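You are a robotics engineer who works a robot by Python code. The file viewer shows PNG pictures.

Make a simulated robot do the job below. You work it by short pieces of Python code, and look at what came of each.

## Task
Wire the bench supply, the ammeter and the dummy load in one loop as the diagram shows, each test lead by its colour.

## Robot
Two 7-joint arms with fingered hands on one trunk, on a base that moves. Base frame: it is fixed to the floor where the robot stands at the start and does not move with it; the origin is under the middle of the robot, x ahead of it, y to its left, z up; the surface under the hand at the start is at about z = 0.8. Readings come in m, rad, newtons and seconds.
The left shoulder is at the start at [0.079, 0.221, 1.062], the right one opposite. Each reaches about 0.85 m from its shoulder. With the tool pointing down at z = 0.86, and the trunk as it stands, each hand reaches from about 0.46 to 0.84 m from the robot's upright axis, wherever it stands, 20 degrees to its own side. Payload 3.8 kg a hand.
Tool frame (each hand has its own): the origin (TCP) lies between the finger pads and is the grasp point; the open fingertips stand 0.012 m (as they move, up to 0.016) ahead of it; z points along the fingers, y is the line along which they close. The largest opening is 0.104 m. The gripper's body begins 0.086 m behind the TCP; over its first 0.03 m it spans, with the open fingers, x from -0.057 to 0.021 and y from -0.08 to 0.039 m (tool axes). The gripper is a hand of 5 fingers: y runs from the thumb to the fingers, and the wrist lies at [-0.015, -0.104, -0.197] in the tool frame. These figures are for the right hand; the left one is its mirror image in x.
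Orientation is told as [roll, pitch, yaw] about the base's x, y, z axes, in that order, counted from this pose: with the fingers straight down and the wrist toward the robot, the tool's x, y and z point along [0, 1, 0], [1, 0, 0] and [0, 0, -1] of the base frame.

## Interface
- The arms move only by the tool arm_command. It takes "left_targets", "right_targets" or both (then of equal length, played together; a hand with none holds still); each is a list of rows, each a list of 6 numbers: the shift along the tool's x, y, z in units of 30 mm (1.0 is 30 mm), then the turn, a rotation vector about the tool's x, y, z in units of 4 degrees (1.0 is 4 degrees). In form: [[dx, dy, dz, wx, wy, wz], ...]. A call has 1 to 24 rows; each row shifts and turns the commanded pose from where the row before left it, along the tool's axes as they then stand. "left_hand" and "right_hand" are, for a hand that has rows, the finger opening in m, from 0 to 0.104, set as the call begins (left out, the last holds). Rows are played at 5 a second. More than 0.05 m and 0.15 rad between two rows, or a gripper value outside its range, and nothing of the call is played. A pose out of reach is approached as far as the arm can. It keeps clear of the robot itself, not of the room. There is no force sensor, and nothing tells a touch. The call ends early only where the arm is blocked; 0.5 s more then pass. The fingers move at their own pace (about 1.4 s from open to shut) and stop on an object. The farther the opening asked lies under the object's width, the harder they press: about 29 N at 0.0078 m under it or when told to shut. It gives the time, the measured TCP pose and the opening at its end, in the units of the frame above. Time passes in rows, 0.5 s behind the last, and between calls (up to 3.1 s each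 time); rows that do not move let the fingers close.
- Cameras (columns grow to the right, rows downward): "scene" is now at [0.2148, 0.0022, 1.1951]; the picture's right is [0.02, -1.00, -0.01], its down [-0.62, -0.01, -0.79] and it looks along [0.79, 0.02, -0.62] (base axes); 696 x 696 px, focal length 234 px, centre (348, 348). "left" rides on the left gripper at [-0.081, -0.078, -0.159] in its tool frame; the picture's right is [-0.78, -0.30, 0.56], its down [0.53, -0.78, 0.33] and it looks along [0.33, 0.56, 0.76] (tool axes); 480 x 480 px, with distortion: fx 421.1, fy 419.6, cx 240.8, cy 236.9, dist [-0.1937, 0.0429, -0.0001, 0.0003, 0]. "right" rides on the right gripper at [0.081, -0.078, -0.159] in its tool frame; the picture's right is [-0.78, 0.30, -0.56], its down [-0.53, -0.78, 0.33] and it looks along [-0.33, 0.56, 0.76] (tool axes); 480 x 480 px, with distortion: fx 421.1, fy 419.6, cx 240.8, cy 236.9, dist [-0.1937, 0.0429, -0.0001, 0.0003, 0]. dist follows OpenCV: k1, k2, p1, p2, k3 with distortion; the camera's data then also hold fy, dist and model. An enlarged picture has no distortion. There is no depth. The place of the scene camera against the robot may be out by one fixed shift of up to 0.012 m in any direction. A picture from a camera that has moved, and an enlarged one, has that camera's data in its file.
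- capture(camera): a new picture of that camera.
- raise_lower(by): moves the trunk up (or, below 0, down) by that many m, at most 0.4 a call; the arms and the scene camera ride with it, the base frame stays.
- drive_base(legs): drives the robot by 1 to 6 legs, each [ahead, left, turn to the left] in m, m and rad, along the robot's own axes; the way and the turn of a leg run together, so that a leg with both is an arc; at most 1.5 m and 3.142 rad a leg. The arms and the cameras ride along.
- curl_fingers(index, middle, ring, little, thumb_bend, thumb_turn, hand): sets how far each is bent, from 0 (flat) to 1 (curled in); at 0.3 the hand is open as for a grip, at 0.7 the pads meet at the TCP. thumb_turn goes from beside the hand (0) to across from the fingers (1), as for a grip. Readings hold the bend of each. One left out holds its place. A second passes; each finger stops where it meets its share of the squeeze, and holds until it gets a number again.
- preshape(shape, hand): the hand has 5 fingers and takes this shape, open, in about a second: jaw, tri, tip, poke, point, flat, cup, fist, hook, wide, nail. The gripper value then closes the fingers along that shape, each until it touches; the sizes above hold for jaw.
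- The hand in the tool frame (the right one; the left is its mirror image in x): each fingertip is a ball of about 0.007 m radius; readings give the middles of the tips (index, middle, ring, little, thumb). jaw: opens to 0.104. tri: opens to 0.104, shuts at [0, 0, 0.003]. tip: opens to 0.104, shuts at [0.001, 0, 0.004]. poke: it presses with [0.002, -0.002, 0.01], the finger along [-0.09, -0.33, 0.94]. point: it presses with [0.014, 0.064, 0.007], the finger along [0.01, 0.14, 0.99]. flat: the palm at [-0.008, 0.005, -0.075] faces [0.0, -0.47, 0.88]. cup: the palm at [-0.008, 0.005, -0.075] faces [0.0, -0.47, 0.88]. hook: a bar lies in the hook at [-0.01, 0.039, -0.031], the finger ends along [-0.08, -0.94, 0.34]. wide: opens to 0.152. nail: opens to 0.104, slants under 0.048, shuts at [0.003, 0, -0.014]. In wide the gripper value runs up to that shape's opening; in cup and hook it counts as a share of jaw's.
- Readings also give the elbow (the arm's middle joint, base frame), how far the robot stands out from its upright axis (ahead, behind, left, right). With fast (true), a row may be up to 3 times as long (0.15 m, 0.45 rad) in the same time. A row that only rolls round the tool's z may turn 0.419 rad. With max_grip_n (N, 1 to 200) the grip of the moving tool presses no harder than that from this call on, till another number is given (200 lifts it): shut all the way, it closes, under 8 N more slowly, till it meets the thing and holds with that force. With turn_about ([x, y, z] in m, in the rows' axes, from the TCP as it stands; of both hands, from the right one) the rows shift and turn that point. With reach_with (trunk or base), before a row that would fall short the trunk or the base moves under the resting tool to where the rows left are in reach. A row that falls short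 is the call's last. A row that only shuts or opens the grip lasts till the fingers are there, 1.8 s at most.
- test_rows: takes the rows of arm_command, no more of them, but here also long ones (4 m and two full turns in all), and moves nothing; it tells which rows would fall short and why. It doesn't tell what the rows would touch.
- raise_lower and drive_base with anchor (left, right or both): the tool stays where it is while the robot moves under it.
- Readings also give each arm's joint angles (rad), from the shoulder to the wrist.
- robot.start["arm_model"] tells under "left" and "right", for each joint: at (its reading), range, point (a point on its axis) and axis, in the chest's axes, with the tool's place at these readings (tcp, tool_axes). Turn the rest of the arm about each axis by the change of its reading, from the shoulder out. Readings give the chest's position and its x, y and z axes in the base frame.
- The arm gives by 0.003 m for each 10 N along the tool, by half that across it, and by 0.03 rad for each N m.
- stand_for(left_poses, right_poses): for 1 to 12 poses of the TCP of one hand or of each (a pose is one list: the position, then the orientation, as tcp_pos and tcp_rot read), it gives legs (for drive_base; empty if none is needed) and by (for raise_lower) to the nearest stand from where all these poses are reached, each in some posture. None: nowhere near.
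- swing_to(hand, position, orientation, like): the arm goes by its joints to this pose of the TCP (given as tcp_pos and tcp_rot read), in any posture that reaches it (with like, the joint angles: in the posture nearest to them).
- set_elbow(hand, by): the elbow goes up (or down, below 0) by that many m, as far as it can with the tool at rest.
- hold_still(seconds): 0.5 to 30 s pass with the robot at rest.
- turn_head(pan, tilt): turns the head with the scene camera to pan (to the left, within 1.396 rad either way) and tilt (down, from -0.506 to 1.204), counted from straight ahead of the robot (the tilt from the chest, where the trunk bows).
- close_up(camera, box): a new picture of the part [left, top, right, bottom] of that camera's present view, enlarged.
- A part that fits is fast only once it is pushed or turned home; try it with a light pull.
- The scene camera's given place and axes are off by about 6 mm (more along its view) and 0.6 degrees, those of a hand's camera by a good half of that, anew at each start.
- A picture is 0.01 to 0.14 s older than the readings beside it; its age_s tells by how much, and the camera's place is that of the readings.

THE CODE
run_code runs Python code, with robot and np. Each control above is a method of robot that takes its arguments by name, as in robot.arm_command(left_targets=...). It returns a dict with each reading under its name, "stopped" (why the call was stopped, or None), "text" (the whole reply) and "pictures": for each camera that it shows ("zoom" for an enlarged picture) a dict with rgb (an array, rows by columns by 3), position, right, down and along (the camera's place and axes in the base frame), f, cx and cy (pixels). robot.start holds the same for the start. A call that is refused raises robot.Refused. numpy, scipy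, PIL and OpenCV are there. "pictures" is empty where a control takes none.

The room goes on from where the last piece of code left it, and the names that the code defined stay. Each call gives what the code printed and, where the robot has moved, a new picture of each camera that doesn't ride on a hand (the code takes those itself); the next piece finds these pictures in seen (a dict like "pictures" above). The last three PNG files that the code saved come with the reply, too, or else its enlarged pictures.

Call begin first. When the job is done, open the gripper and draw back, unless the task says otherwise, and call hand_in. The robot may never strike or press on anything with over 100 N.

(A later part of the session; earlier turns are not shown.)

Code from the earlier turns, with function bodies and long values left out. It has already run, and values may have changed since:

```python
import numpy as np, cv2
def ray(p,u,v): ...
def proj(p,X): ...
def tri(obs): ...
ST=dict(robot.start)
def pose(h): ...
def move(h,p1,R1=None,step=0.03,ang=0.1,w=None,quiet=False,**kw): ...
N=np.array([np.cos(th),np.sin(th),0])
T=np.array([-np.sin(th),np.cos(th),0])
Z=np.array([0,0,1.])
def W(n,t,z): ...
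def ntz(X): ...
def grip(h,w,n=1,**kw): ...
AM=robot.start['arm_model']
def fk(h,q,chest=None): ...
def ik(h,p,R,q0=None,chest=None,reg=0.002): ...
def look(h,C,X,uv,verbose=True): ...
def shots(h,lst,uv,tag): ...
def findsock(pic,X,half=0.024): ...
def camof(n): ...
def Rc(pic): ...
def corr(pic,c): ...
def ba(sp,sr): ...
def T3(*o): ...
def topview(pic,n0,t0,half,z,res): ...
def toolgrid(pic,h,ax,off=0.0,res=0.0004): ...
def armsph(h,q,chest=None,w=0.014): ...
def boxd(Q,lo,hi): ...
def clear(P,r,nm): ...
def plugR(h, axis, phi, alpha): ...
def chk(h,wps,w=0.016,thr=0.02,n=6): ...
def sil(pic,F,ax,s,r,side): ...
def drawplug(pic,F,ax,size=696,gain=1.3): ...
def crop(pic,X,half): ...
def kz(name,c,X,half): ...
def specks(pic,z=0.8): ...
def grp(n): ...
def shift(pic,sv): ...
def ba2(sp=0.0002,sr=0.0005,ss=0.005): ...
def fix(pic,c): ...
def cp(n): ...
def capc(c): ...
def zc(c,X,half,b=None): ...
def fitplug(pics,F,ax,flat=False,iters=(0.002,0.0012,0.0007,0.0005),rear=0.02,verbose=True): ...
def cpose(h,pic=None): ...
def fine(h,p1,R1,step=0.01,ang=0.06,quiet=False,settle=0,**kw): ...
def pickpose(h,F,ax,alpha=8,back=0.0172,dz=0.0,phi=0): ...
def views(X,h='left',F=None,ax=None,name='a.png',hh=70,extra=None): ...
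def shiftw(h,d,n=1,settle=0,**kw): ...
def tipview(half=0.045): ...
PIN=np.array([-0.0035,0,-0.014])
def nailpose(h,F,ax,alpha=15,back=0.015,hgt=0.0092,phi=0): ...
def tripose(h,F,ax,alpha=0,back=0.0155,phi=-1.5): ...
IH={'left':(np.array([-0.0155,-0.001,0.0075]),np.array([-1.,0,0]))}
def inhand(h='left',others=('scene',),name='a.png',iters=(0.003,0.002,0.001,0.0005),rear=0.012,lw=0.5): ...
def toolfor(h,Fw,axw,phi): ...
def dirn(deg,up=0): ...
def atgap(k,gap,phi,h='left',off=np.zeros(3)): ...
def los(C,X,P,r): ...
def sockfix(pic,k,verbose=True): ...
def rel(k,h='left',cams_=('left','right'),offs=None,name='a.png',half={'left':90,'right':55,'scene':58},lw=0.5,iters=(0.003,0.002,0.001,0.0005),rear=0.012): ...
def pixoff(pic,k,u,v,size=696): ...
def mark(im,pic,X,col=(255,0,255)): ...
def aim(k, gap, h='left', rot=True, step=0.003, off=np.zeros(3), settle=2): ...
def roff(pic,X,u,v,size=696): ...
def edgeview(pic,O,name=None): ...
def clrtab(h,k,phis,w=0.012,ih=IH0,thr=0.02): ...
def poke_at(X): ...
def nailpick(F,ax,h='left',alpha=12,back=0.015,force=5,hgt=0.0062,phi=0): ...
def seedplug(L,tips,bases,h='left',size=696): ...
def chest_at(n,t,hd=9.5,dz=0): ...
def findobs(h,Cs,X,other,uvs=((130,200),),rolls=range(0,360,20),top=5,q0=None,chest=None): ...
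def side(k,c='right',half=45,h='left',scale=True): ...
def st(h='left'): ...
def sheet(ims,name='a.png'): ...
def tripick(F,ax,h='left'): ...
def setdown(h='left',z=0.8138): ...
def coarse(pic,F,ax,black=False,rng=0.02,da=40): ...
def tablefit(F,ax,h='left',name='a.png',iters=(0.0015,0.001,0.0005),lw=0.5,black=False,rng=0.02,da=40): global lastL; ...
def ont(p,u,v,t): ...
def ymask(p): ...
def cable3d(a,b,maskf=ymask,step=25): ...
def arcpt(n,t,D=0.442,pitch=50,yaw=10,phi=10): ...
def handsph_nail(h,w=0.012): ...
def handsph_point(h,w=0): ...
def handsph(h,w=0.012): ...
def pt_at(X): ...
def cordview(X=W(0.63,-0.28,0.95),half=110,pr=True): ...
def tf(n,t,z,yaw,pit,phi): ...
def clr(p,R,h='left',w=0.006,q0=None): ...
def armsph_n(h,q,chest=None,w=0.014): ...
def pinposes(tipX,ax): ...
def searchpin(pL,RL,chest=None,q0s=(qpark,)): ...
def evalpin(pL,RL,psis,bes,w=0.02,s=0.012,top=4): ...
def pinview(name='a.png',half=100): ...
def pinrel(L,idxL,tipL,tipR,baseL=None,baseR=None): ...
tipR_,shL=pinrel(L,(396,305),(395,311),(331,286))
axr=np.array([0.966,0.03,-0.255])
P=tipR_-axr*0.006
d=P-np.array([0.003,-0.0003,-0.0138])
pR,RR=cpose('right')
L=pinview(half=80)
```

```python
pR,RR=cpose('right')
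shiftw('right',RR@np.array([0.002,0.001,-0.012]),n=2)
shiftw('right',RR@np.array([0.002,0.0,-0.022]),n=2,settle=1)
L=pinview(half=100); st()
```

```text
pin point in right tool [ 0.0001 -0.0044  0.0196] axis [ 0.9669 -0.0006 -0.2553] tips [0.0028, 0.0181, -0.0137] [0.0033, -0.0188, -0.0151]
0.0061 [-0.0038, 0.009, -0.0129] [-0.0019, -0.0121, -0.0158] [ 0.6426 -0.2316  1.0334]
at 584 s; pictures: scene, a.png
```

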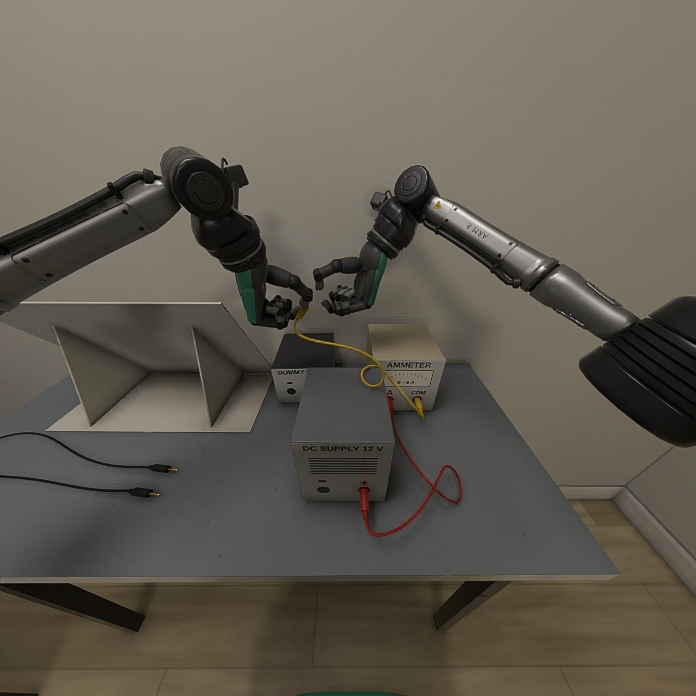

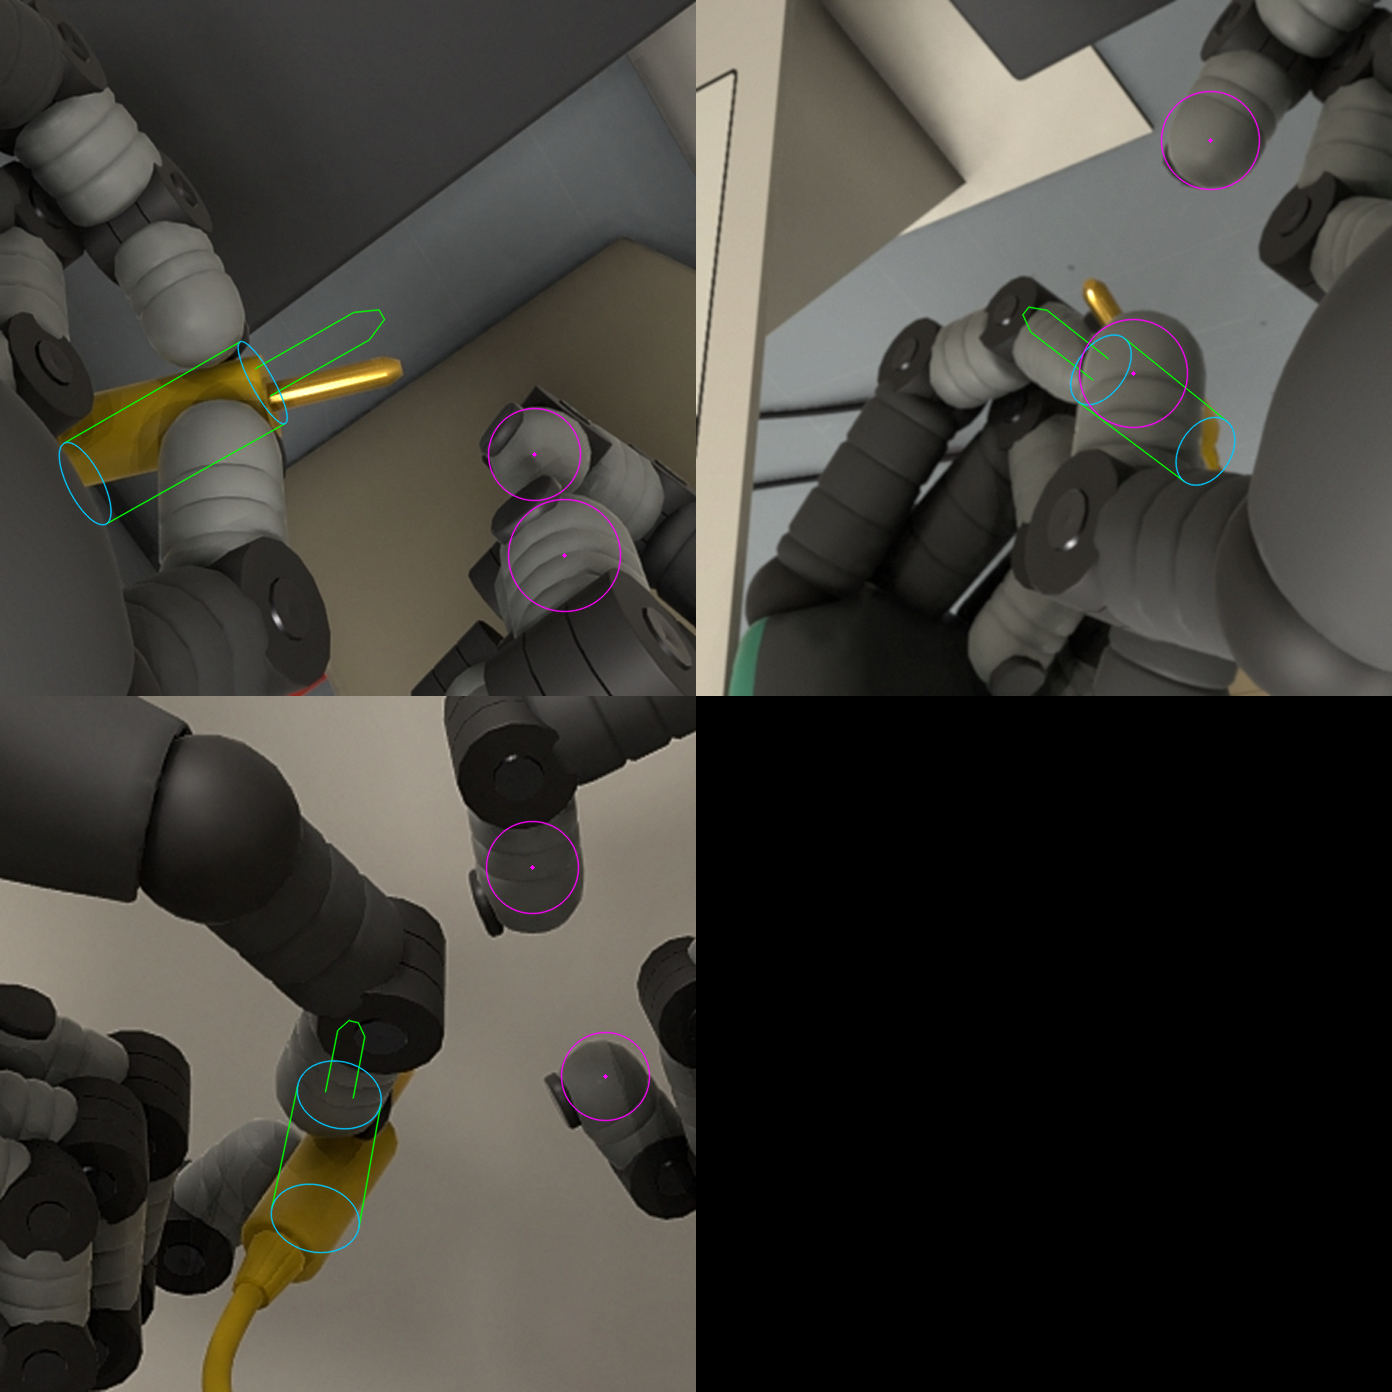

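```python
pL,RL=cpose('left');a=L[0];k=a['rgb'].shape[0]/696
s=L[2];ks=s['rgb'].shape[0]/696
# seed: keep the distance of the old shoulder from the camera
o,d=ray(a,268*k,399*k);F0=pL+RL@IH['left'][0];Fs=o+d*((F0-o)@d+0.001)
o,d=ray(a,401*k,366*k);best=None
for r_ in np.arange(0.15,0.21,0.0002):
    tp=o+d*r_
    if abs(np.linalg.norm(tp-Fs)-0.018)<0.0001:
        ax_=(tp-Fs)/0.018;print(RL.T@ax_,proj(s,Fs-ax_*0.037)/ks)
        e=np.linalg.norm(proj(s,Fs-ax_*0.037)/ks-np.array([250,1296-696]))
        if best is None or e<best[0]:best=(e,ax_/np.linalg.norm(ax_))
IH['left']=(RL.T@(Fs-pL),RL.T@best[1])
F,ax,L2=inhand('left',iters=(0.002,0.001,0.0005,0.0005),rear=0.024)
tipR_,shL=pinrel(L,(540,455),(401,366),(394,282))
pR,RR=cpose('right');print('model',RR.T@(F+ax*0.018-pR),RR.T@ax)
```

```text
[-0.9497 -0.1901  0.2645] [266.9499 587.4012]
[-0.946  -0.1858  0.274 ] [265.3197 585.0439]
[-0.9424 -0.1815  0.2836] [263.6876 582.6839]
[-0.9388 -0.1772  0.2932] [262.0536 580.3211]
[-0.9352 -0.1729  0.3028] [260.4177 577.9555]
[-0.9316 -0.1686  0.3124] [258.7798 575.5871]
[-0.9279 -0.1643  0.322 ] [257.1401 573.216 ]
[-0.9243 -0.16    0.3316] [255.4984 570.8421]
[-0.8736 -0.0999  0.4658] [232.3107 537.3124]
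[-0.87   -0.0956  0.4753] [230.6398 534.8962]
[-0.8664 -0.0913  0.4849] [228.9668 532.477 ]
[-0.8627 -0.087   0.4945] [227.2919 530.0551]
[-0.8591 -0.0827  0.5041] [225.615  527.6302]
[-0.8555 -0.0784  0.5137] [223.9361 525.2025]
[-0.8519 -0.0741  0.5233] [222.2552 522.7719]
[-0.8483 -0.0698  0.5329] [220.5723 520.3384]
fit F [ 0.6455 -0.2289  1.0419] tip [ 0.662  -0.2337  1.047 ] ax [ 0.9208 -0.2683  0.2829] n 88 med res mm 0.04807058450247157 dr [-0.0001 -0.0002]
in hand F [-0.0062 -0.0037 -0.006 ] ax [-0.9244 -0.1718  0.3404] tip [-0.0228 -0.0068  0.0001]
shift [-0.0007  0.0003 -0.0003] tip in right [0.001  0.0018 0.0113] [0.0001, 0.0001]
model [ 0.0021 -0.0007  0.011 ] [ 0.8561  0.0201 -0.5165]
at 584 s; pictures: a.png
```

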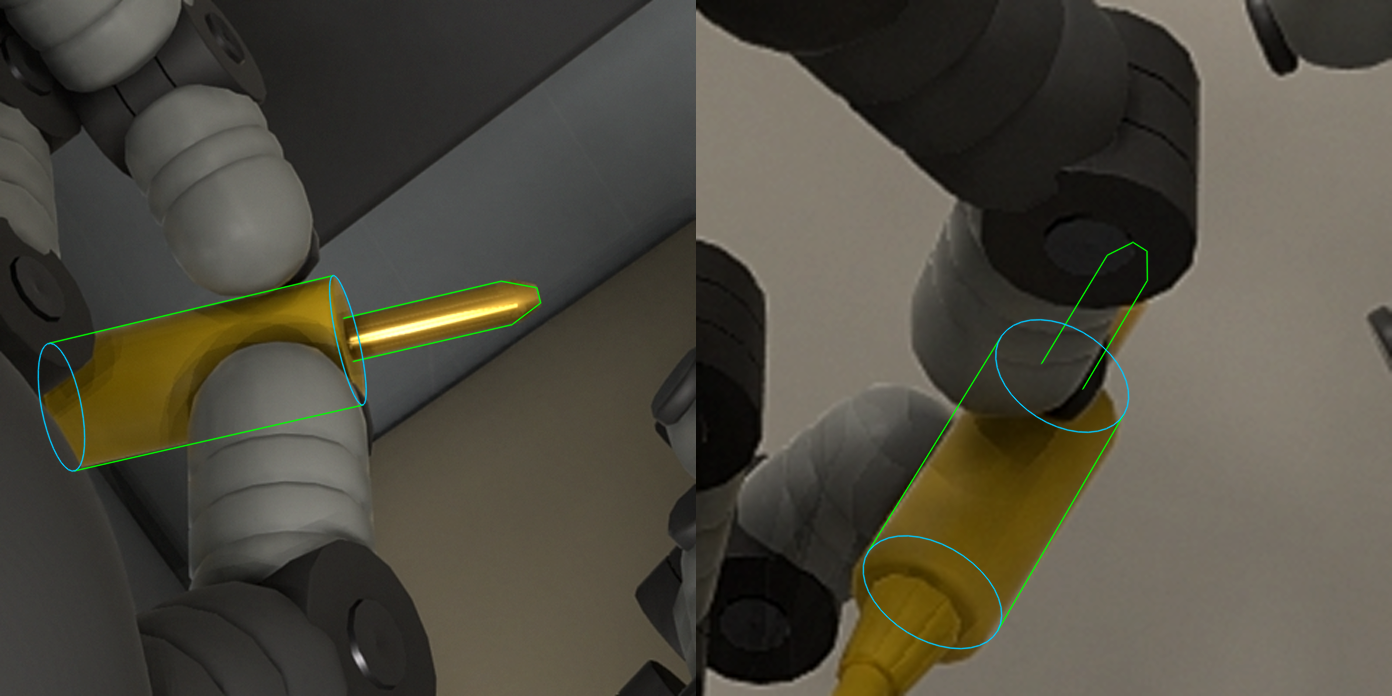

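```python
grip('right',0.0,2,max_grip_n=5)
pR,RR=cpose('right')
shiftw('right',RR@np.array([-0.005,0.002,0.012]),n=2)
shiftw('right',RR@np.array([0,0,0.009]),n=4,settle=1)
L=pinview(half=80); st(); st('right')
```

```text
pin point in right tool [ 0.003  -0.0025 -0.0066] axis [ 0.8558  0.0192 -0.5169] tips [0.0037, 0.0026, -0.0142] [0.0021, -0.0082, -0.0154]
0.006 [-0.0042, 0.009, -0.0146] [-0.0035, -0.0121, -0.0143] [ 0.6426 -0.2319  1.0335]
0.0 [0.0037, 0.0026, -0.0142] [0.0021, -0.0082, -0.0154] [ 0.653  -0.2276  1.0405]
at 588 s; pictures: scene, a.png
```

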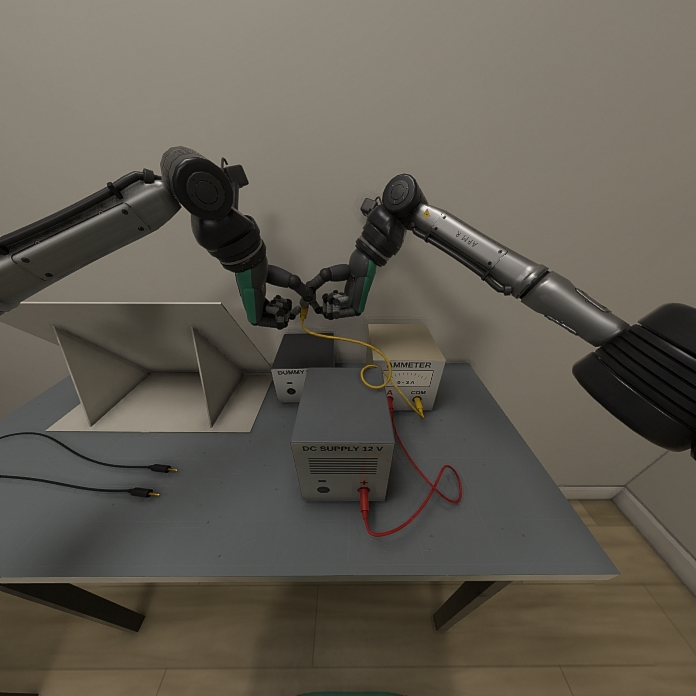

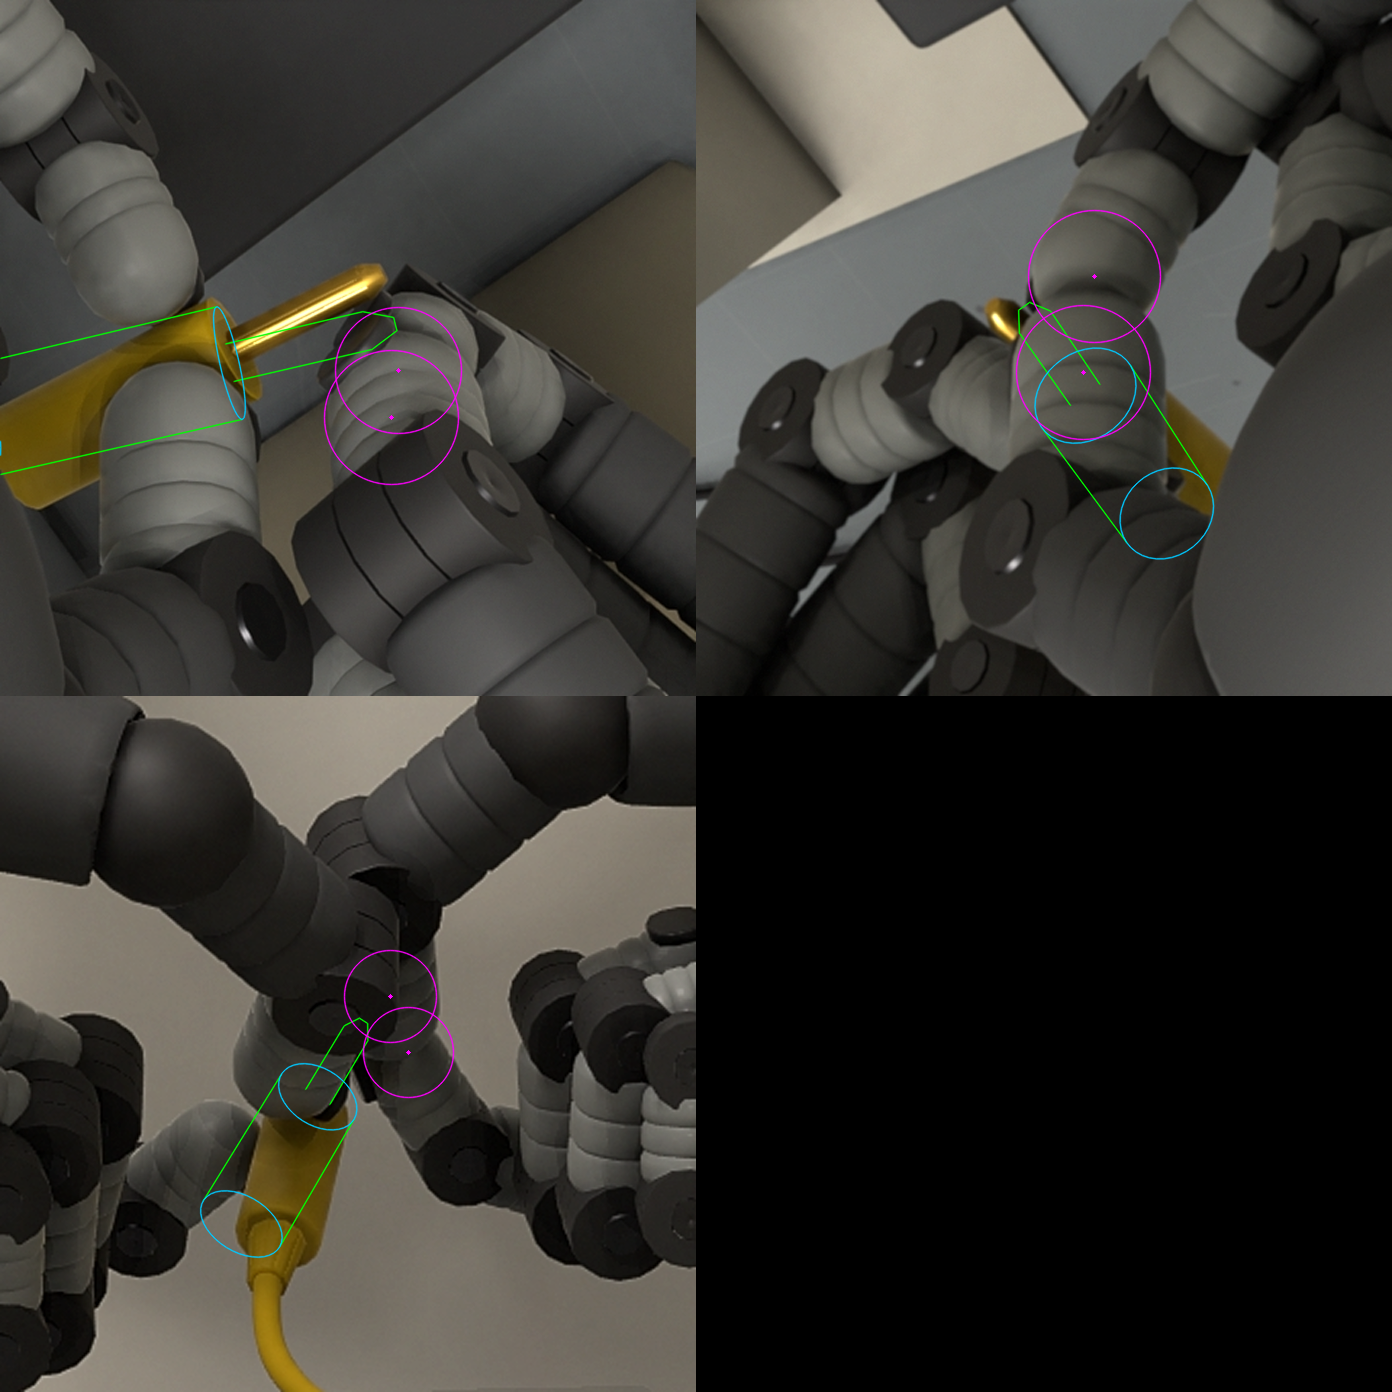

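```python
pR,RR=cpose('right')
shiftw('right',RR@np.array([0,0,-0.006]),n=1)
grip('right',0.016,1)
IH['left']=(np.array([-0.0075,-0.003,-0.008]),np.array([-0.98,0.03,0.19]))
F,ax,L2=inhand('left',iters=(0.002,0.001,0.0005,0.0005),rear=0.024)
pL,RL=cpose('left');pR,RR=cpose('right');print('model',RR.T@(F+ax*0.018-pR),RR.T@ax)
PO,rO,nO=armsph('left',np.array(ST['left_joint angles']),w=0.008)
for psi in (180,190,200):
  for be in (75,82,88):
    u=np.cross(Z,ax);u/=np.linalg.norm(u);v=np.cross(ax,u);y=v*np.cos(np.radians(psi))+u*np.sin(np.radians(psi));s=np.cross(y,-ax)
    z=-ax*np.cos(np.radians(be))+s*np.sin(np.radians(be));R=np.stack([np.cross(y,z),y,z],1);p=F+ax*0.012-R@np.array([0.003,-0.001,-0.0115])
    q,e=ik('right',p,R);P,r_,nm=armsph('right',q,None,0.012);D=np.linalg.norm(P[:,None]-PO[None],axis=2)-r_[:,None]-rO[None];i,j=np.unravel_index(D.argmin(),D.shape)
    print(psi,be,round(e,4),round(D.min(),4),nm[i],nO[j])
L=pinview('b.png',half=80); st()
```

```text
fit F [ 0.6445 -0.2269  1.0417] tip [ 0.6621 -0.2275  1.0453] ax [ 0.9796 -0.0326  0.1984] n 88 med res mm 0.022562665157866313 dr [0.0001 0.    ]
in hand F [-0.0055 -0.0022 -0.0079] ax [-0.9708  0.0575  0.233 ] tip [-0.0229 -0.0012 -0.0037]
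model [ 0.0098 -0.0028  0.0012] [ 0.9571  0.0538 -0.2846]
180 75 0.0 0.0011 thumb thumb
180 82 0.0 0.0007 thumb thumb
180 88 0.0 0.0004 thumb thumb
190 75 0.0 0.0009 thumb thumb
190 82 0.0 0.0006 thumb thumb
190 88 0.0 0.0003 thumb thumb
200 75 0.0 0.001 thumb thumb
200 82 0.0 0.0007 thumb thumb
200 88 0.0 0.0004 thumb thumb
pin point in right tool [ 0.0041 -0.0032  0.003 ] axis [ 0.9571  0.0538 -0.2846] tips [0.0025, 0.0147, -0.0143] [0.0017, -0.016, -0.0146]
0.0015 [-0.0034, 0.004, -0.015] [-0.0029, -0.0079, -0.0159] [ 0.6426 -0.2318  1.0335]
at 590 s; pictures: scene, a.png, b.png
```

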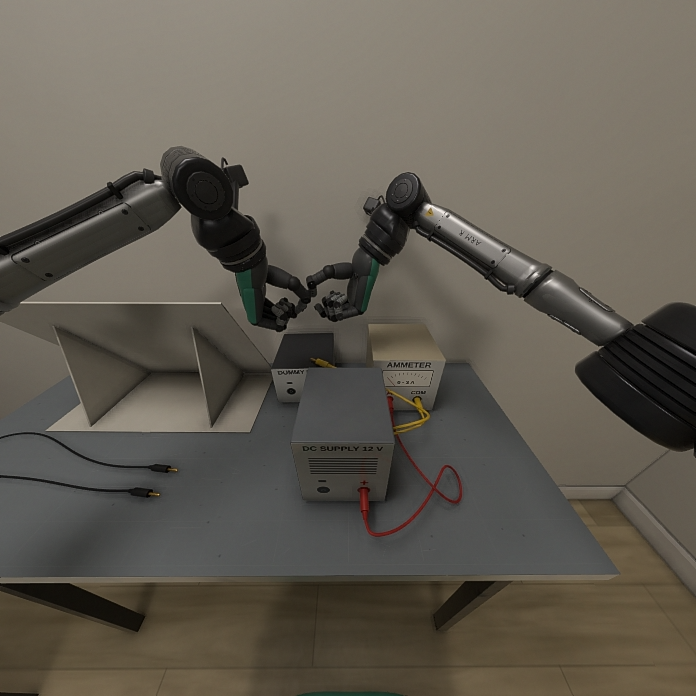

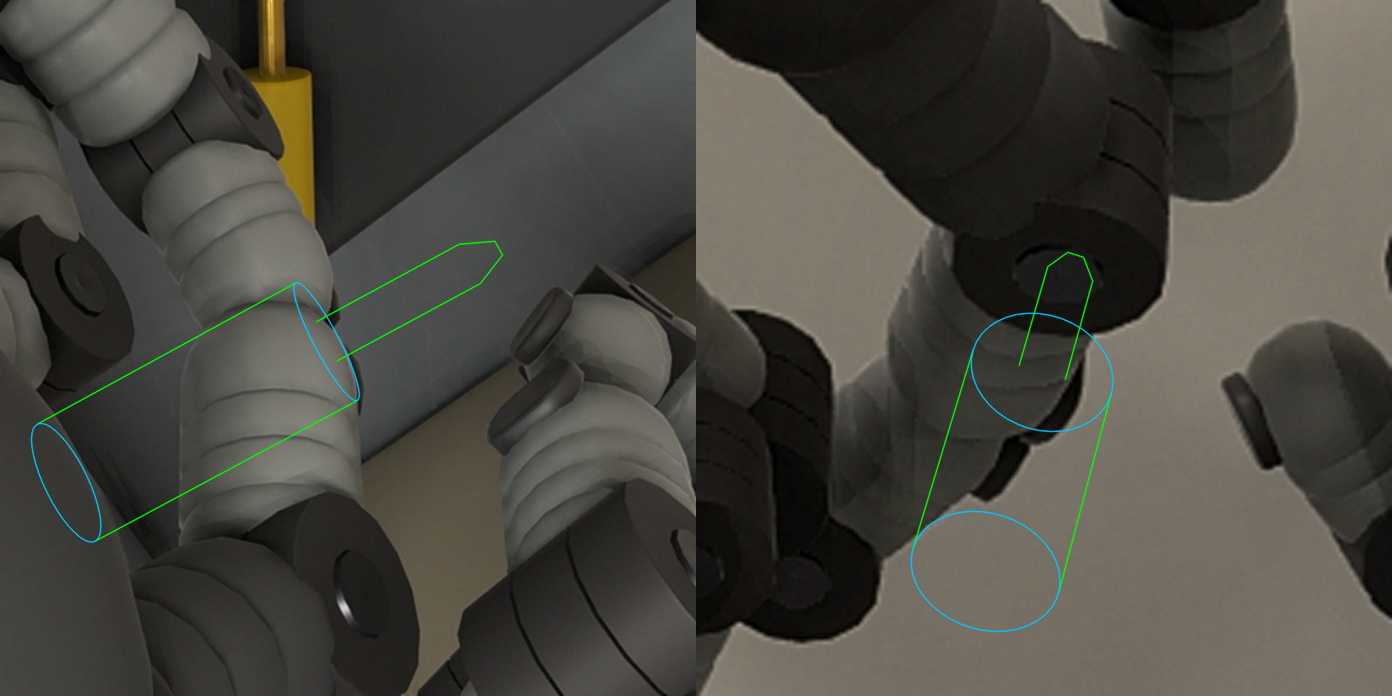

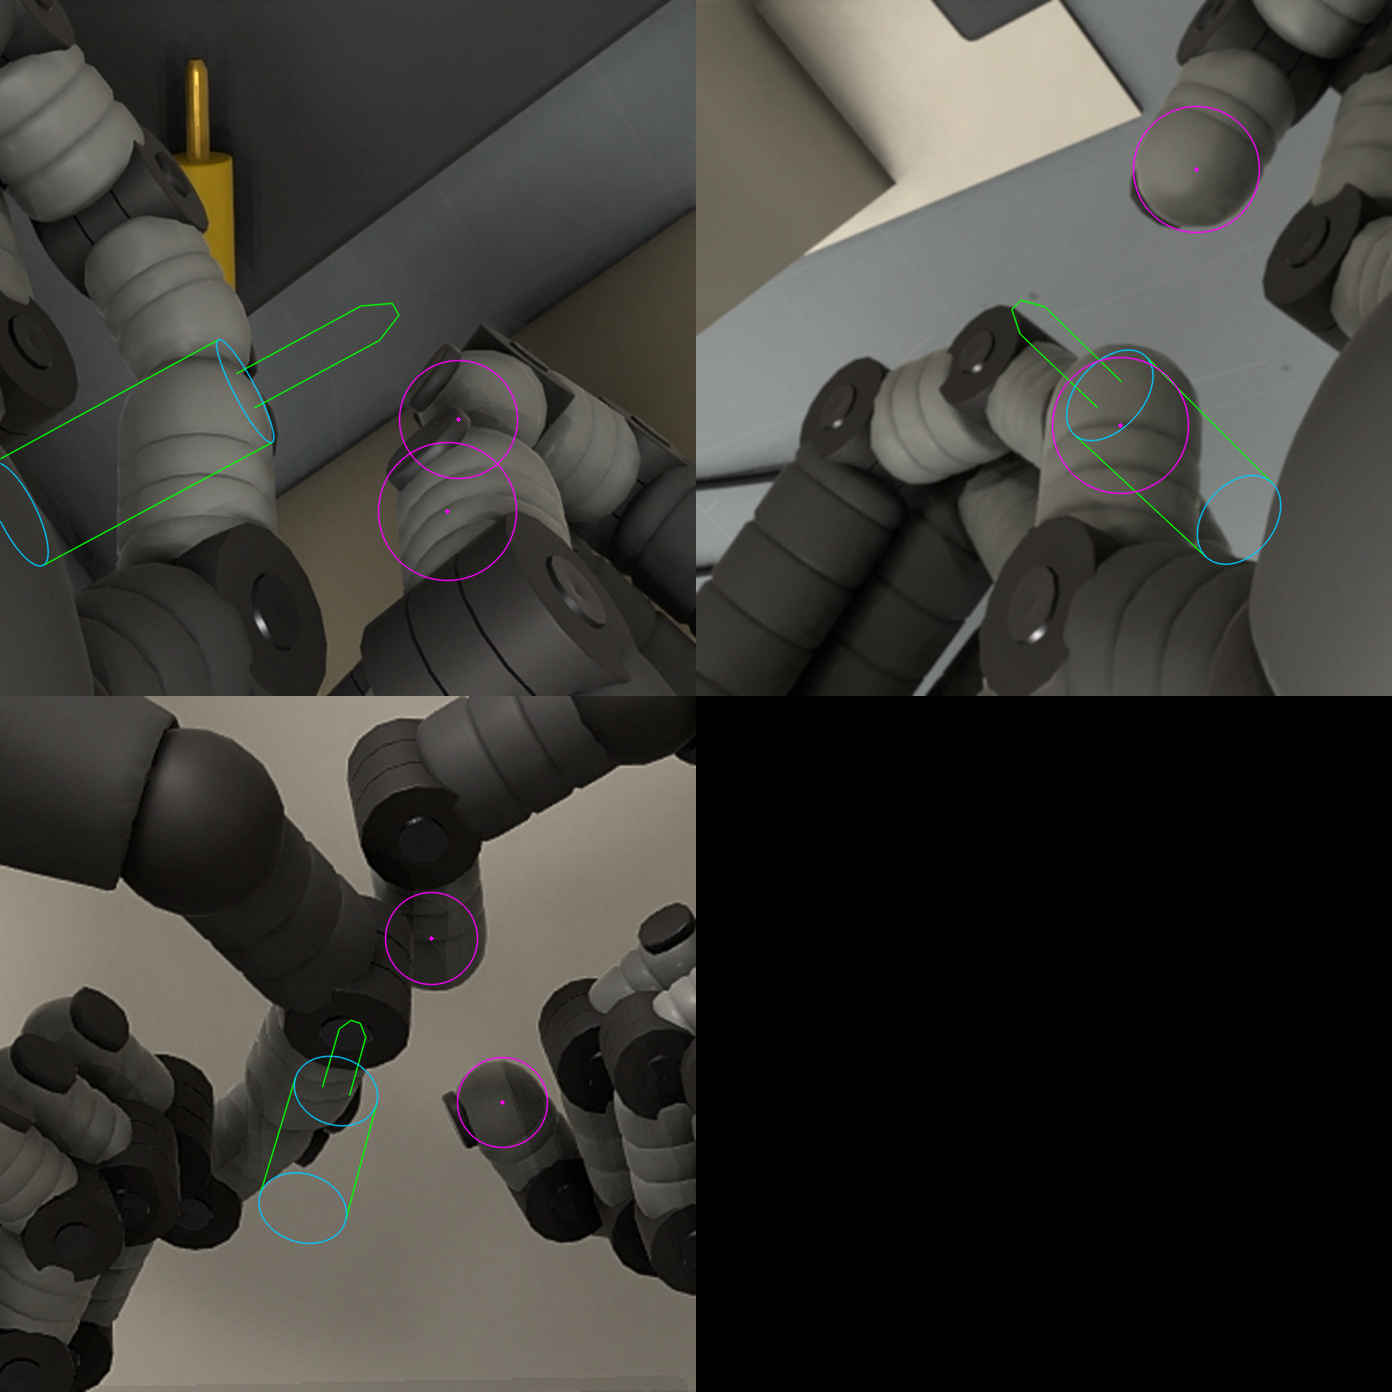

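```python
pR,RR=pose('right')
move('right',pR-T*0.09+Z*0.04,RR,step=0.03)
a=zc('scene',W(0.62,-0.33,0.88),75);b=capc('left');c=capc('right')
sheet([a['rgb'],cv2.resize(b['rgb'],(696,696)),cv2.resize(c['rgb'],(696,696)),zc('left',W(0.66,-0.25,0.91),130)['rgb']])
```

```text
right at [ 0.6999 -0.2102  1.0827] err [0.0003 0.0001 0.0021] rot err deg [ 0.03 -0.02 -0.05] w 0.0168
Traceback (most recent call last):
  File "code137", line 4, in <module>
    sheet([a['rgb'],cv2.resize(b['rgb'],(696,696)),cv2.resize(c['rgb'],(696,696)),zc('left',W(0.66,-0.25,0.91),130)['rgb']])
    ~~~~~^^^^^^^^^^^^^^^^^^^^^^^^^^^^^^^^^^^^^^^^^^^^^^^^^^^^^^^^^^^^^^^^^^^^^^^^^^^^^^^^^^^^^^^^^^^^^^^^^^^^^^^^^^^^^^^^^^^
  File "code67", line 21, in sheet
    Image.fromarray(np.vstack([np.hstack(ims[i:i+2]) for i in range(0,len(ims),2)])).save(name)
                               ~~~~~~~~~^^^^^^^^^^^^
ValueError: all the input array dimensions except for the concatenation axis must match exactly, but along dimension 0, the array at index 0 has size 696 and the array at index 1 has size 480
at 592 s; pictures: scene, 1254_zoom.png, 1258_zoom.png
```

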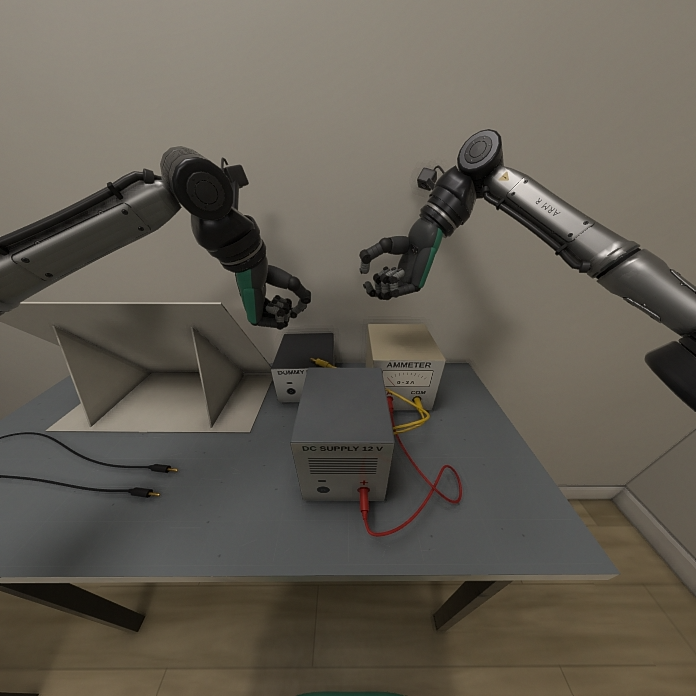

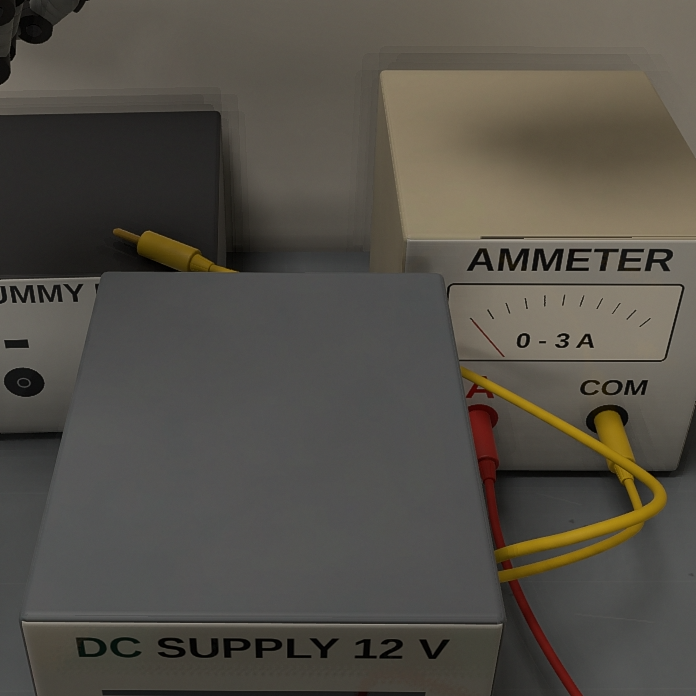

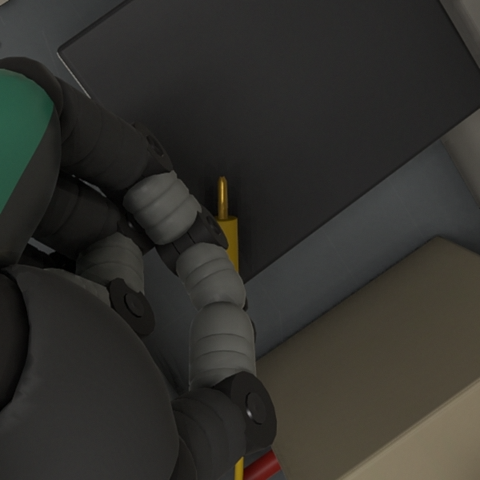

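```python
a=zc('scene',W(0.65,-0.25,0.905),58)
b=zc('left',W(0.66,-0.25,0.91),130);c=zc('right',W(0.66,-0.25,0.91),100)
sheet([cv2.resize(x['rgb'],(696,696)) for x in (a,b,c,capc('right'))])
```

```text
at 592 s; pictures: a.png
```

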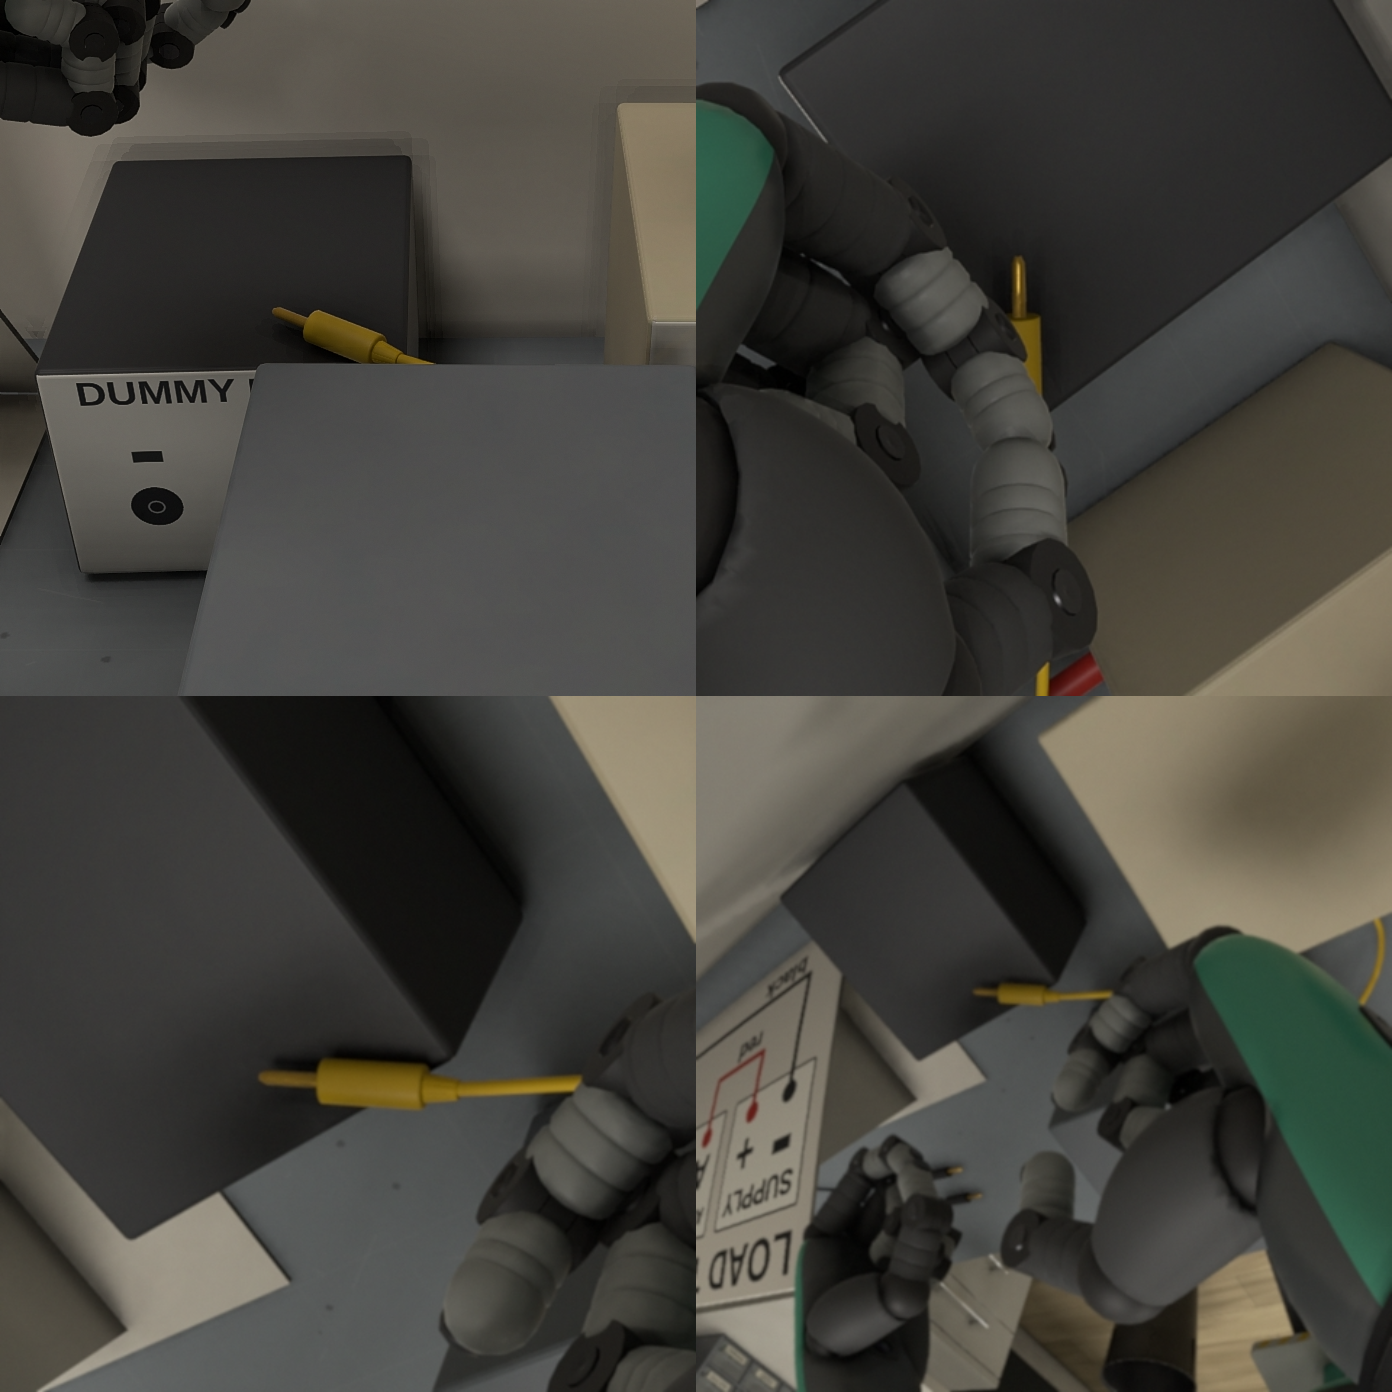

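```python
def pk(q,u,v):k=q['rgb'].shape[0]/696;return (q,u*k,v*k)
tp,e1=tri([pk(a,273,312),pk(b,323,257),pk(c,259,382)]);Fy,e2=tri([pk(a,309,325),pk(b,323,317),pk(c,318,386)])
print(ntz(tp),e1,ntz(Fy),e2)
axy=tp-Fy;axy[2]=0;axy/=np.linalg.norm(axy);print(np.degrees(np.arctan2(axy@T,axy@N)))
for q in (a,b,c):q['lw']=0.5
Fy,axy=fitplug([a,b,c],Fy,axy,iters=(0.003,0.002,0.001,0.0005),rear=0.024)
sheet([drawplug(q,Fy,axy) for q in (a,b,c)])
ZT0=0.799;ZL=0.903
axy[2]=0;axy/=np.linalg.norm(axy)
ZT=ZL
for al in (8,14):
  for phi in (0,8):
    p,R=nailpose('left',Fy,axy,al,0.016,0.0062,phi)
    print(al,phi,clr(p,R,w=0.024), 'wrist',ntz(p+R@np.array([0.014,-0.104,-0.197])))
ZT=ZT0
print(PIN, ntz(fk('left',np.zeros(7))[2][1]))
```

```text
[ 0.6664 -0.2228  0.9108] [0.0015, 0.0019, 0.0011] [ 0.6573 -0.2372  0.9116] [0.0016, 0.0019, 0.0008]
57.782936294381706
fit F [ 0.6567 -0.237   0.9105] tip [ 0.6659 -0.2216  0.9107] ax [0.5111 0.8594 0.0158] n 130 med res mm 0.02308613298460073 dr [ 0. -0.]
8 0 ({'supply': (-0.0011, 'little'), 'load': (-0.0042, 'thumb')}, np.float64(0.0316), array([ 2.04, -0.28, -2.55,  0.39,  2.43, -1.99,  2.98])) wrist [ 0.716  -0.3407  1.088 ]
8 8 ({'supply': (0.0048, 'little'), 'load': (-0.0079, 'index')}, np.float64(0.0201), array([ 1.99, -0.31, -2.55,  0.26,  2.43, -1.99,  2.98])) wrist [ 0.6938 -0.3275  1.1007]
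14 0 ({'supply': (-0.0024, 'little'), 'load': (-0.0048, 'thumb')}, np.float64(0.0371), array([ 2.02, -0.31, -2.55,  0.35,  2.34, -1.99,  2.98])) wrist [ 0.7066 -0.3566  1.0825]
14 8 ({'supply': (0.006, 'little'), 'load': (-0.01, 'index')}, np.float64(0.0288), array([ 1.95, -0.35, -2.55,  0.19,  2.33, -1.99,  2.98])) wrist [ 0.685  -0.3437  1.0953]
[-0.0035  0.     -0.014 ] [ 0.1197 -0.0894  1.0666]
at 592 s; pictures: a.png
```

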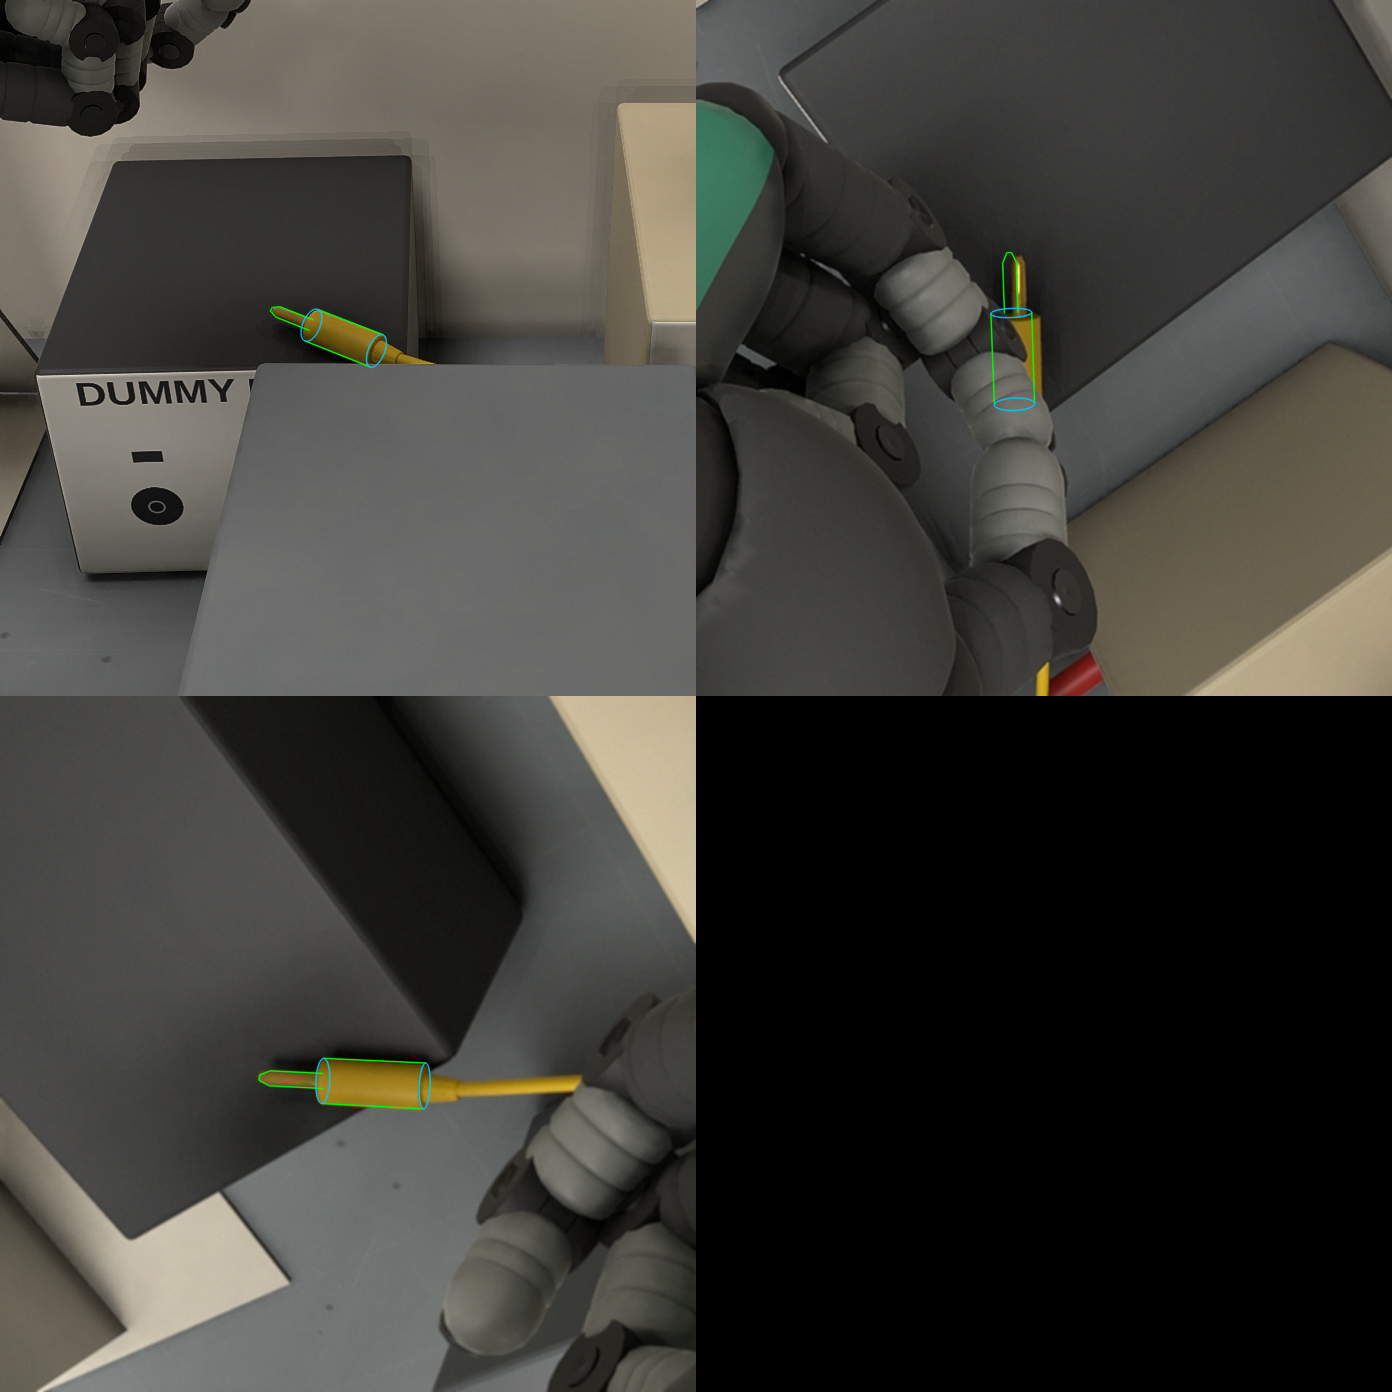

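```python
print(ST['stands out'],ST['trunk travel left (down, up)'],ST['robot x, y, heading'])
IHt=(np.array([-0.0195,-0.0025,-0.008]),np.array([-0.98,-0.02,0.19])/np.linalg.norm([-0.98,-0.02,0.19]))
IH['left']=IHt
ZT=0.904;pPk,RPk=nailpose('left',Fy,axy,11,0.017,0.0095,0);ZT=ZT0
pIn,RIn=atgap('L+',0.0,45);pIn2,RIn2=atgap('L+',-0.018,45)
rg=np.array(AM['left']['range'])
def marg(q):return float(np.minimum(q-rg[:,0],rg[:,1]-q).min())
res=[]
for bt in (-0.4,-0.5,-0.6,-0.7):
  for hd in (9.5,25,40):
    for dz in (0,0.1):
      for bn in (0.04,):
        ch=chest_at(bn,bt,hd,dz);row=[]
        for br,q0 in (('A',np.array([1.8,0.6,-1.4,1.5,1.2,-1.5,2.4])),('B',np.array([1.8,0.6,-1.4,1.5,-1.9,1.5,-0.7]))):
            q1,e1=ik('left',pPk,RPk,q0,ch);q2,e2=ik('left',pIn,RIn,q1,ch)
            if e1<0.001 and e2<0.001:
                c2=clear(*armsph('left',q2,ch,0.006))
                print(bn,bt,hd,dz,br,q1.round(2),round(marg(q1),2),q2.round(2),round(marg(q2),2),c2['board'],c2['supply'])
```

```text
[0.666, 0.367, 0.472, 0.395] [-0.155, 0.302] [0.0928, -0.2983, 0.165]
0.04 -0.4 9.5 0.1 A [ 1.76 -0.21 -2.38  0.2   2.06 -1.99  2.98] 0.02 [ 2.    0.78 -2.19  1.69  1.62 -0.89  2.62] 0.37 (0.0274, 'wrist') (0.0023, 'ring')
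0.04 -0.4 9.5 0.1 B [ 1.78 -0.13 -2.14  0.34 -1.28  1.99 -0.08] 0.02 [ 1.85  0.84 -1.99  1.69 -1.62  0.99 -0.52] 0.57 (0.0274, 'wrist') (0.0023, 'ring')
0.04 -0.5 9.5 0 A [ 2.17  0.12 -2.51  0.76  2.2  -1.93  2.98] 0.02 [ 2.38  1.   -2.38  1.73  1.86 -1.04  2.31] 0.19 (0.0257, 'wrist') (0.0023, 'ring')
0.04 -0.5 9.5 0 B [ 2.12  0.18 -2.31  0.76 -1.12  1.99 -0.12] 0.02 [ 2.22  1.06 -2.17  1.73 -1.38  1.13 -0.81] 0.4 (0.0258, 'wrist') (0.0023, 'ring')
0.04 -0.5 9.5 0.1 B [ 1.8   0.24 -1.88  0.71 -1.56  1.99 -0.05] 0.02 [ 1.68  1.07 -1.77  1.65 -1.64  1.08 -0.8 ] 0.8 (0.0258, 'wrist') (0.0023, 'ring')
0.04 -0.6 9.5 0 A [ 2.09  0.4  -2.2   0.8   1.78 -1.99  2.89] 0.02 [ 2.13  1.22 -2.05  1.58  1.75 -1.22  2.06] 0.51 (0.0273, 'wrist') (0.0023, 'ring')
0.04 -0.6 9.5 0 B [ 2.09  0.4  -2.2   0.8  -1.36  1.99 -0.25] 0.02 [ 2.13  1.22 -2.05  1.58 -1.39  1.22 -1.09] 0.51 (0.0273, 'wrist') (0.0023, 'ring')
0.04 -0.6 9.5 0.1 A [ 1.75  0.44 -1.74  0.75  1.36 -1.99  2.93] 0.02 [ 1.56  1.2  -1.61  1.5   1.57 -1.11  2.04] 0.89 (0.0275, 'wrist') (0.0023, 'ring')
0.04 -0.6 9.5 0.1 B [ 1.75  0.44 -1.74  0.75 -1.78  1.99 -0.21] 0.02 [ 1.56  1.2  -1.61  1.5  -1.57  1.11 -1.1 ] 0.89 (0.0275, 'wrist') (0.0023, 'ring')
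0.04 -0.7 9.5 0 A [ 2.    0.52 -2.03  0.64  1.49 -1.99  2.65] 0.02 [ 1.96  1.28 -1.85  1.31  1.77 -1.3   1.76] 0.7 (0.032, 'wrist') (0.0023, 'ring')
0.04 -0.7 9.5 0 B [ 2.    0.52 -2.03  0.64 -1.65  1.99 -0.49] 0.02 [ 1.96  1.28 -1.85  1.31 -1.37  1.3  -1.38] 0.7 (0.032, 'wrist') (0.0023, 'ring')
0.04 -0.7 9.5 0.1 A [ 1.68  0.51 -1.58  0.57  1.11 -1.94  2.67] 0.07 [ 1.39  1.21 -1.38  1.22  1.63 -1.19  1.72] 0.82 (0.0329, 'wrist') (0.0023, 'ring')
0.04 -0.7 9.5 0.1 B [ 1.69  0.51 -1.6   0.57 -2.01  1.93 -0.47] 0.08 [ 1.41  1.22 -1.4   1.22 -1.5   1.18 -1.42] 0.83 (0.0329, 'wrist') (0.0023, 'ring')
at 592 s; pictures: none, as the robot has not moved
```

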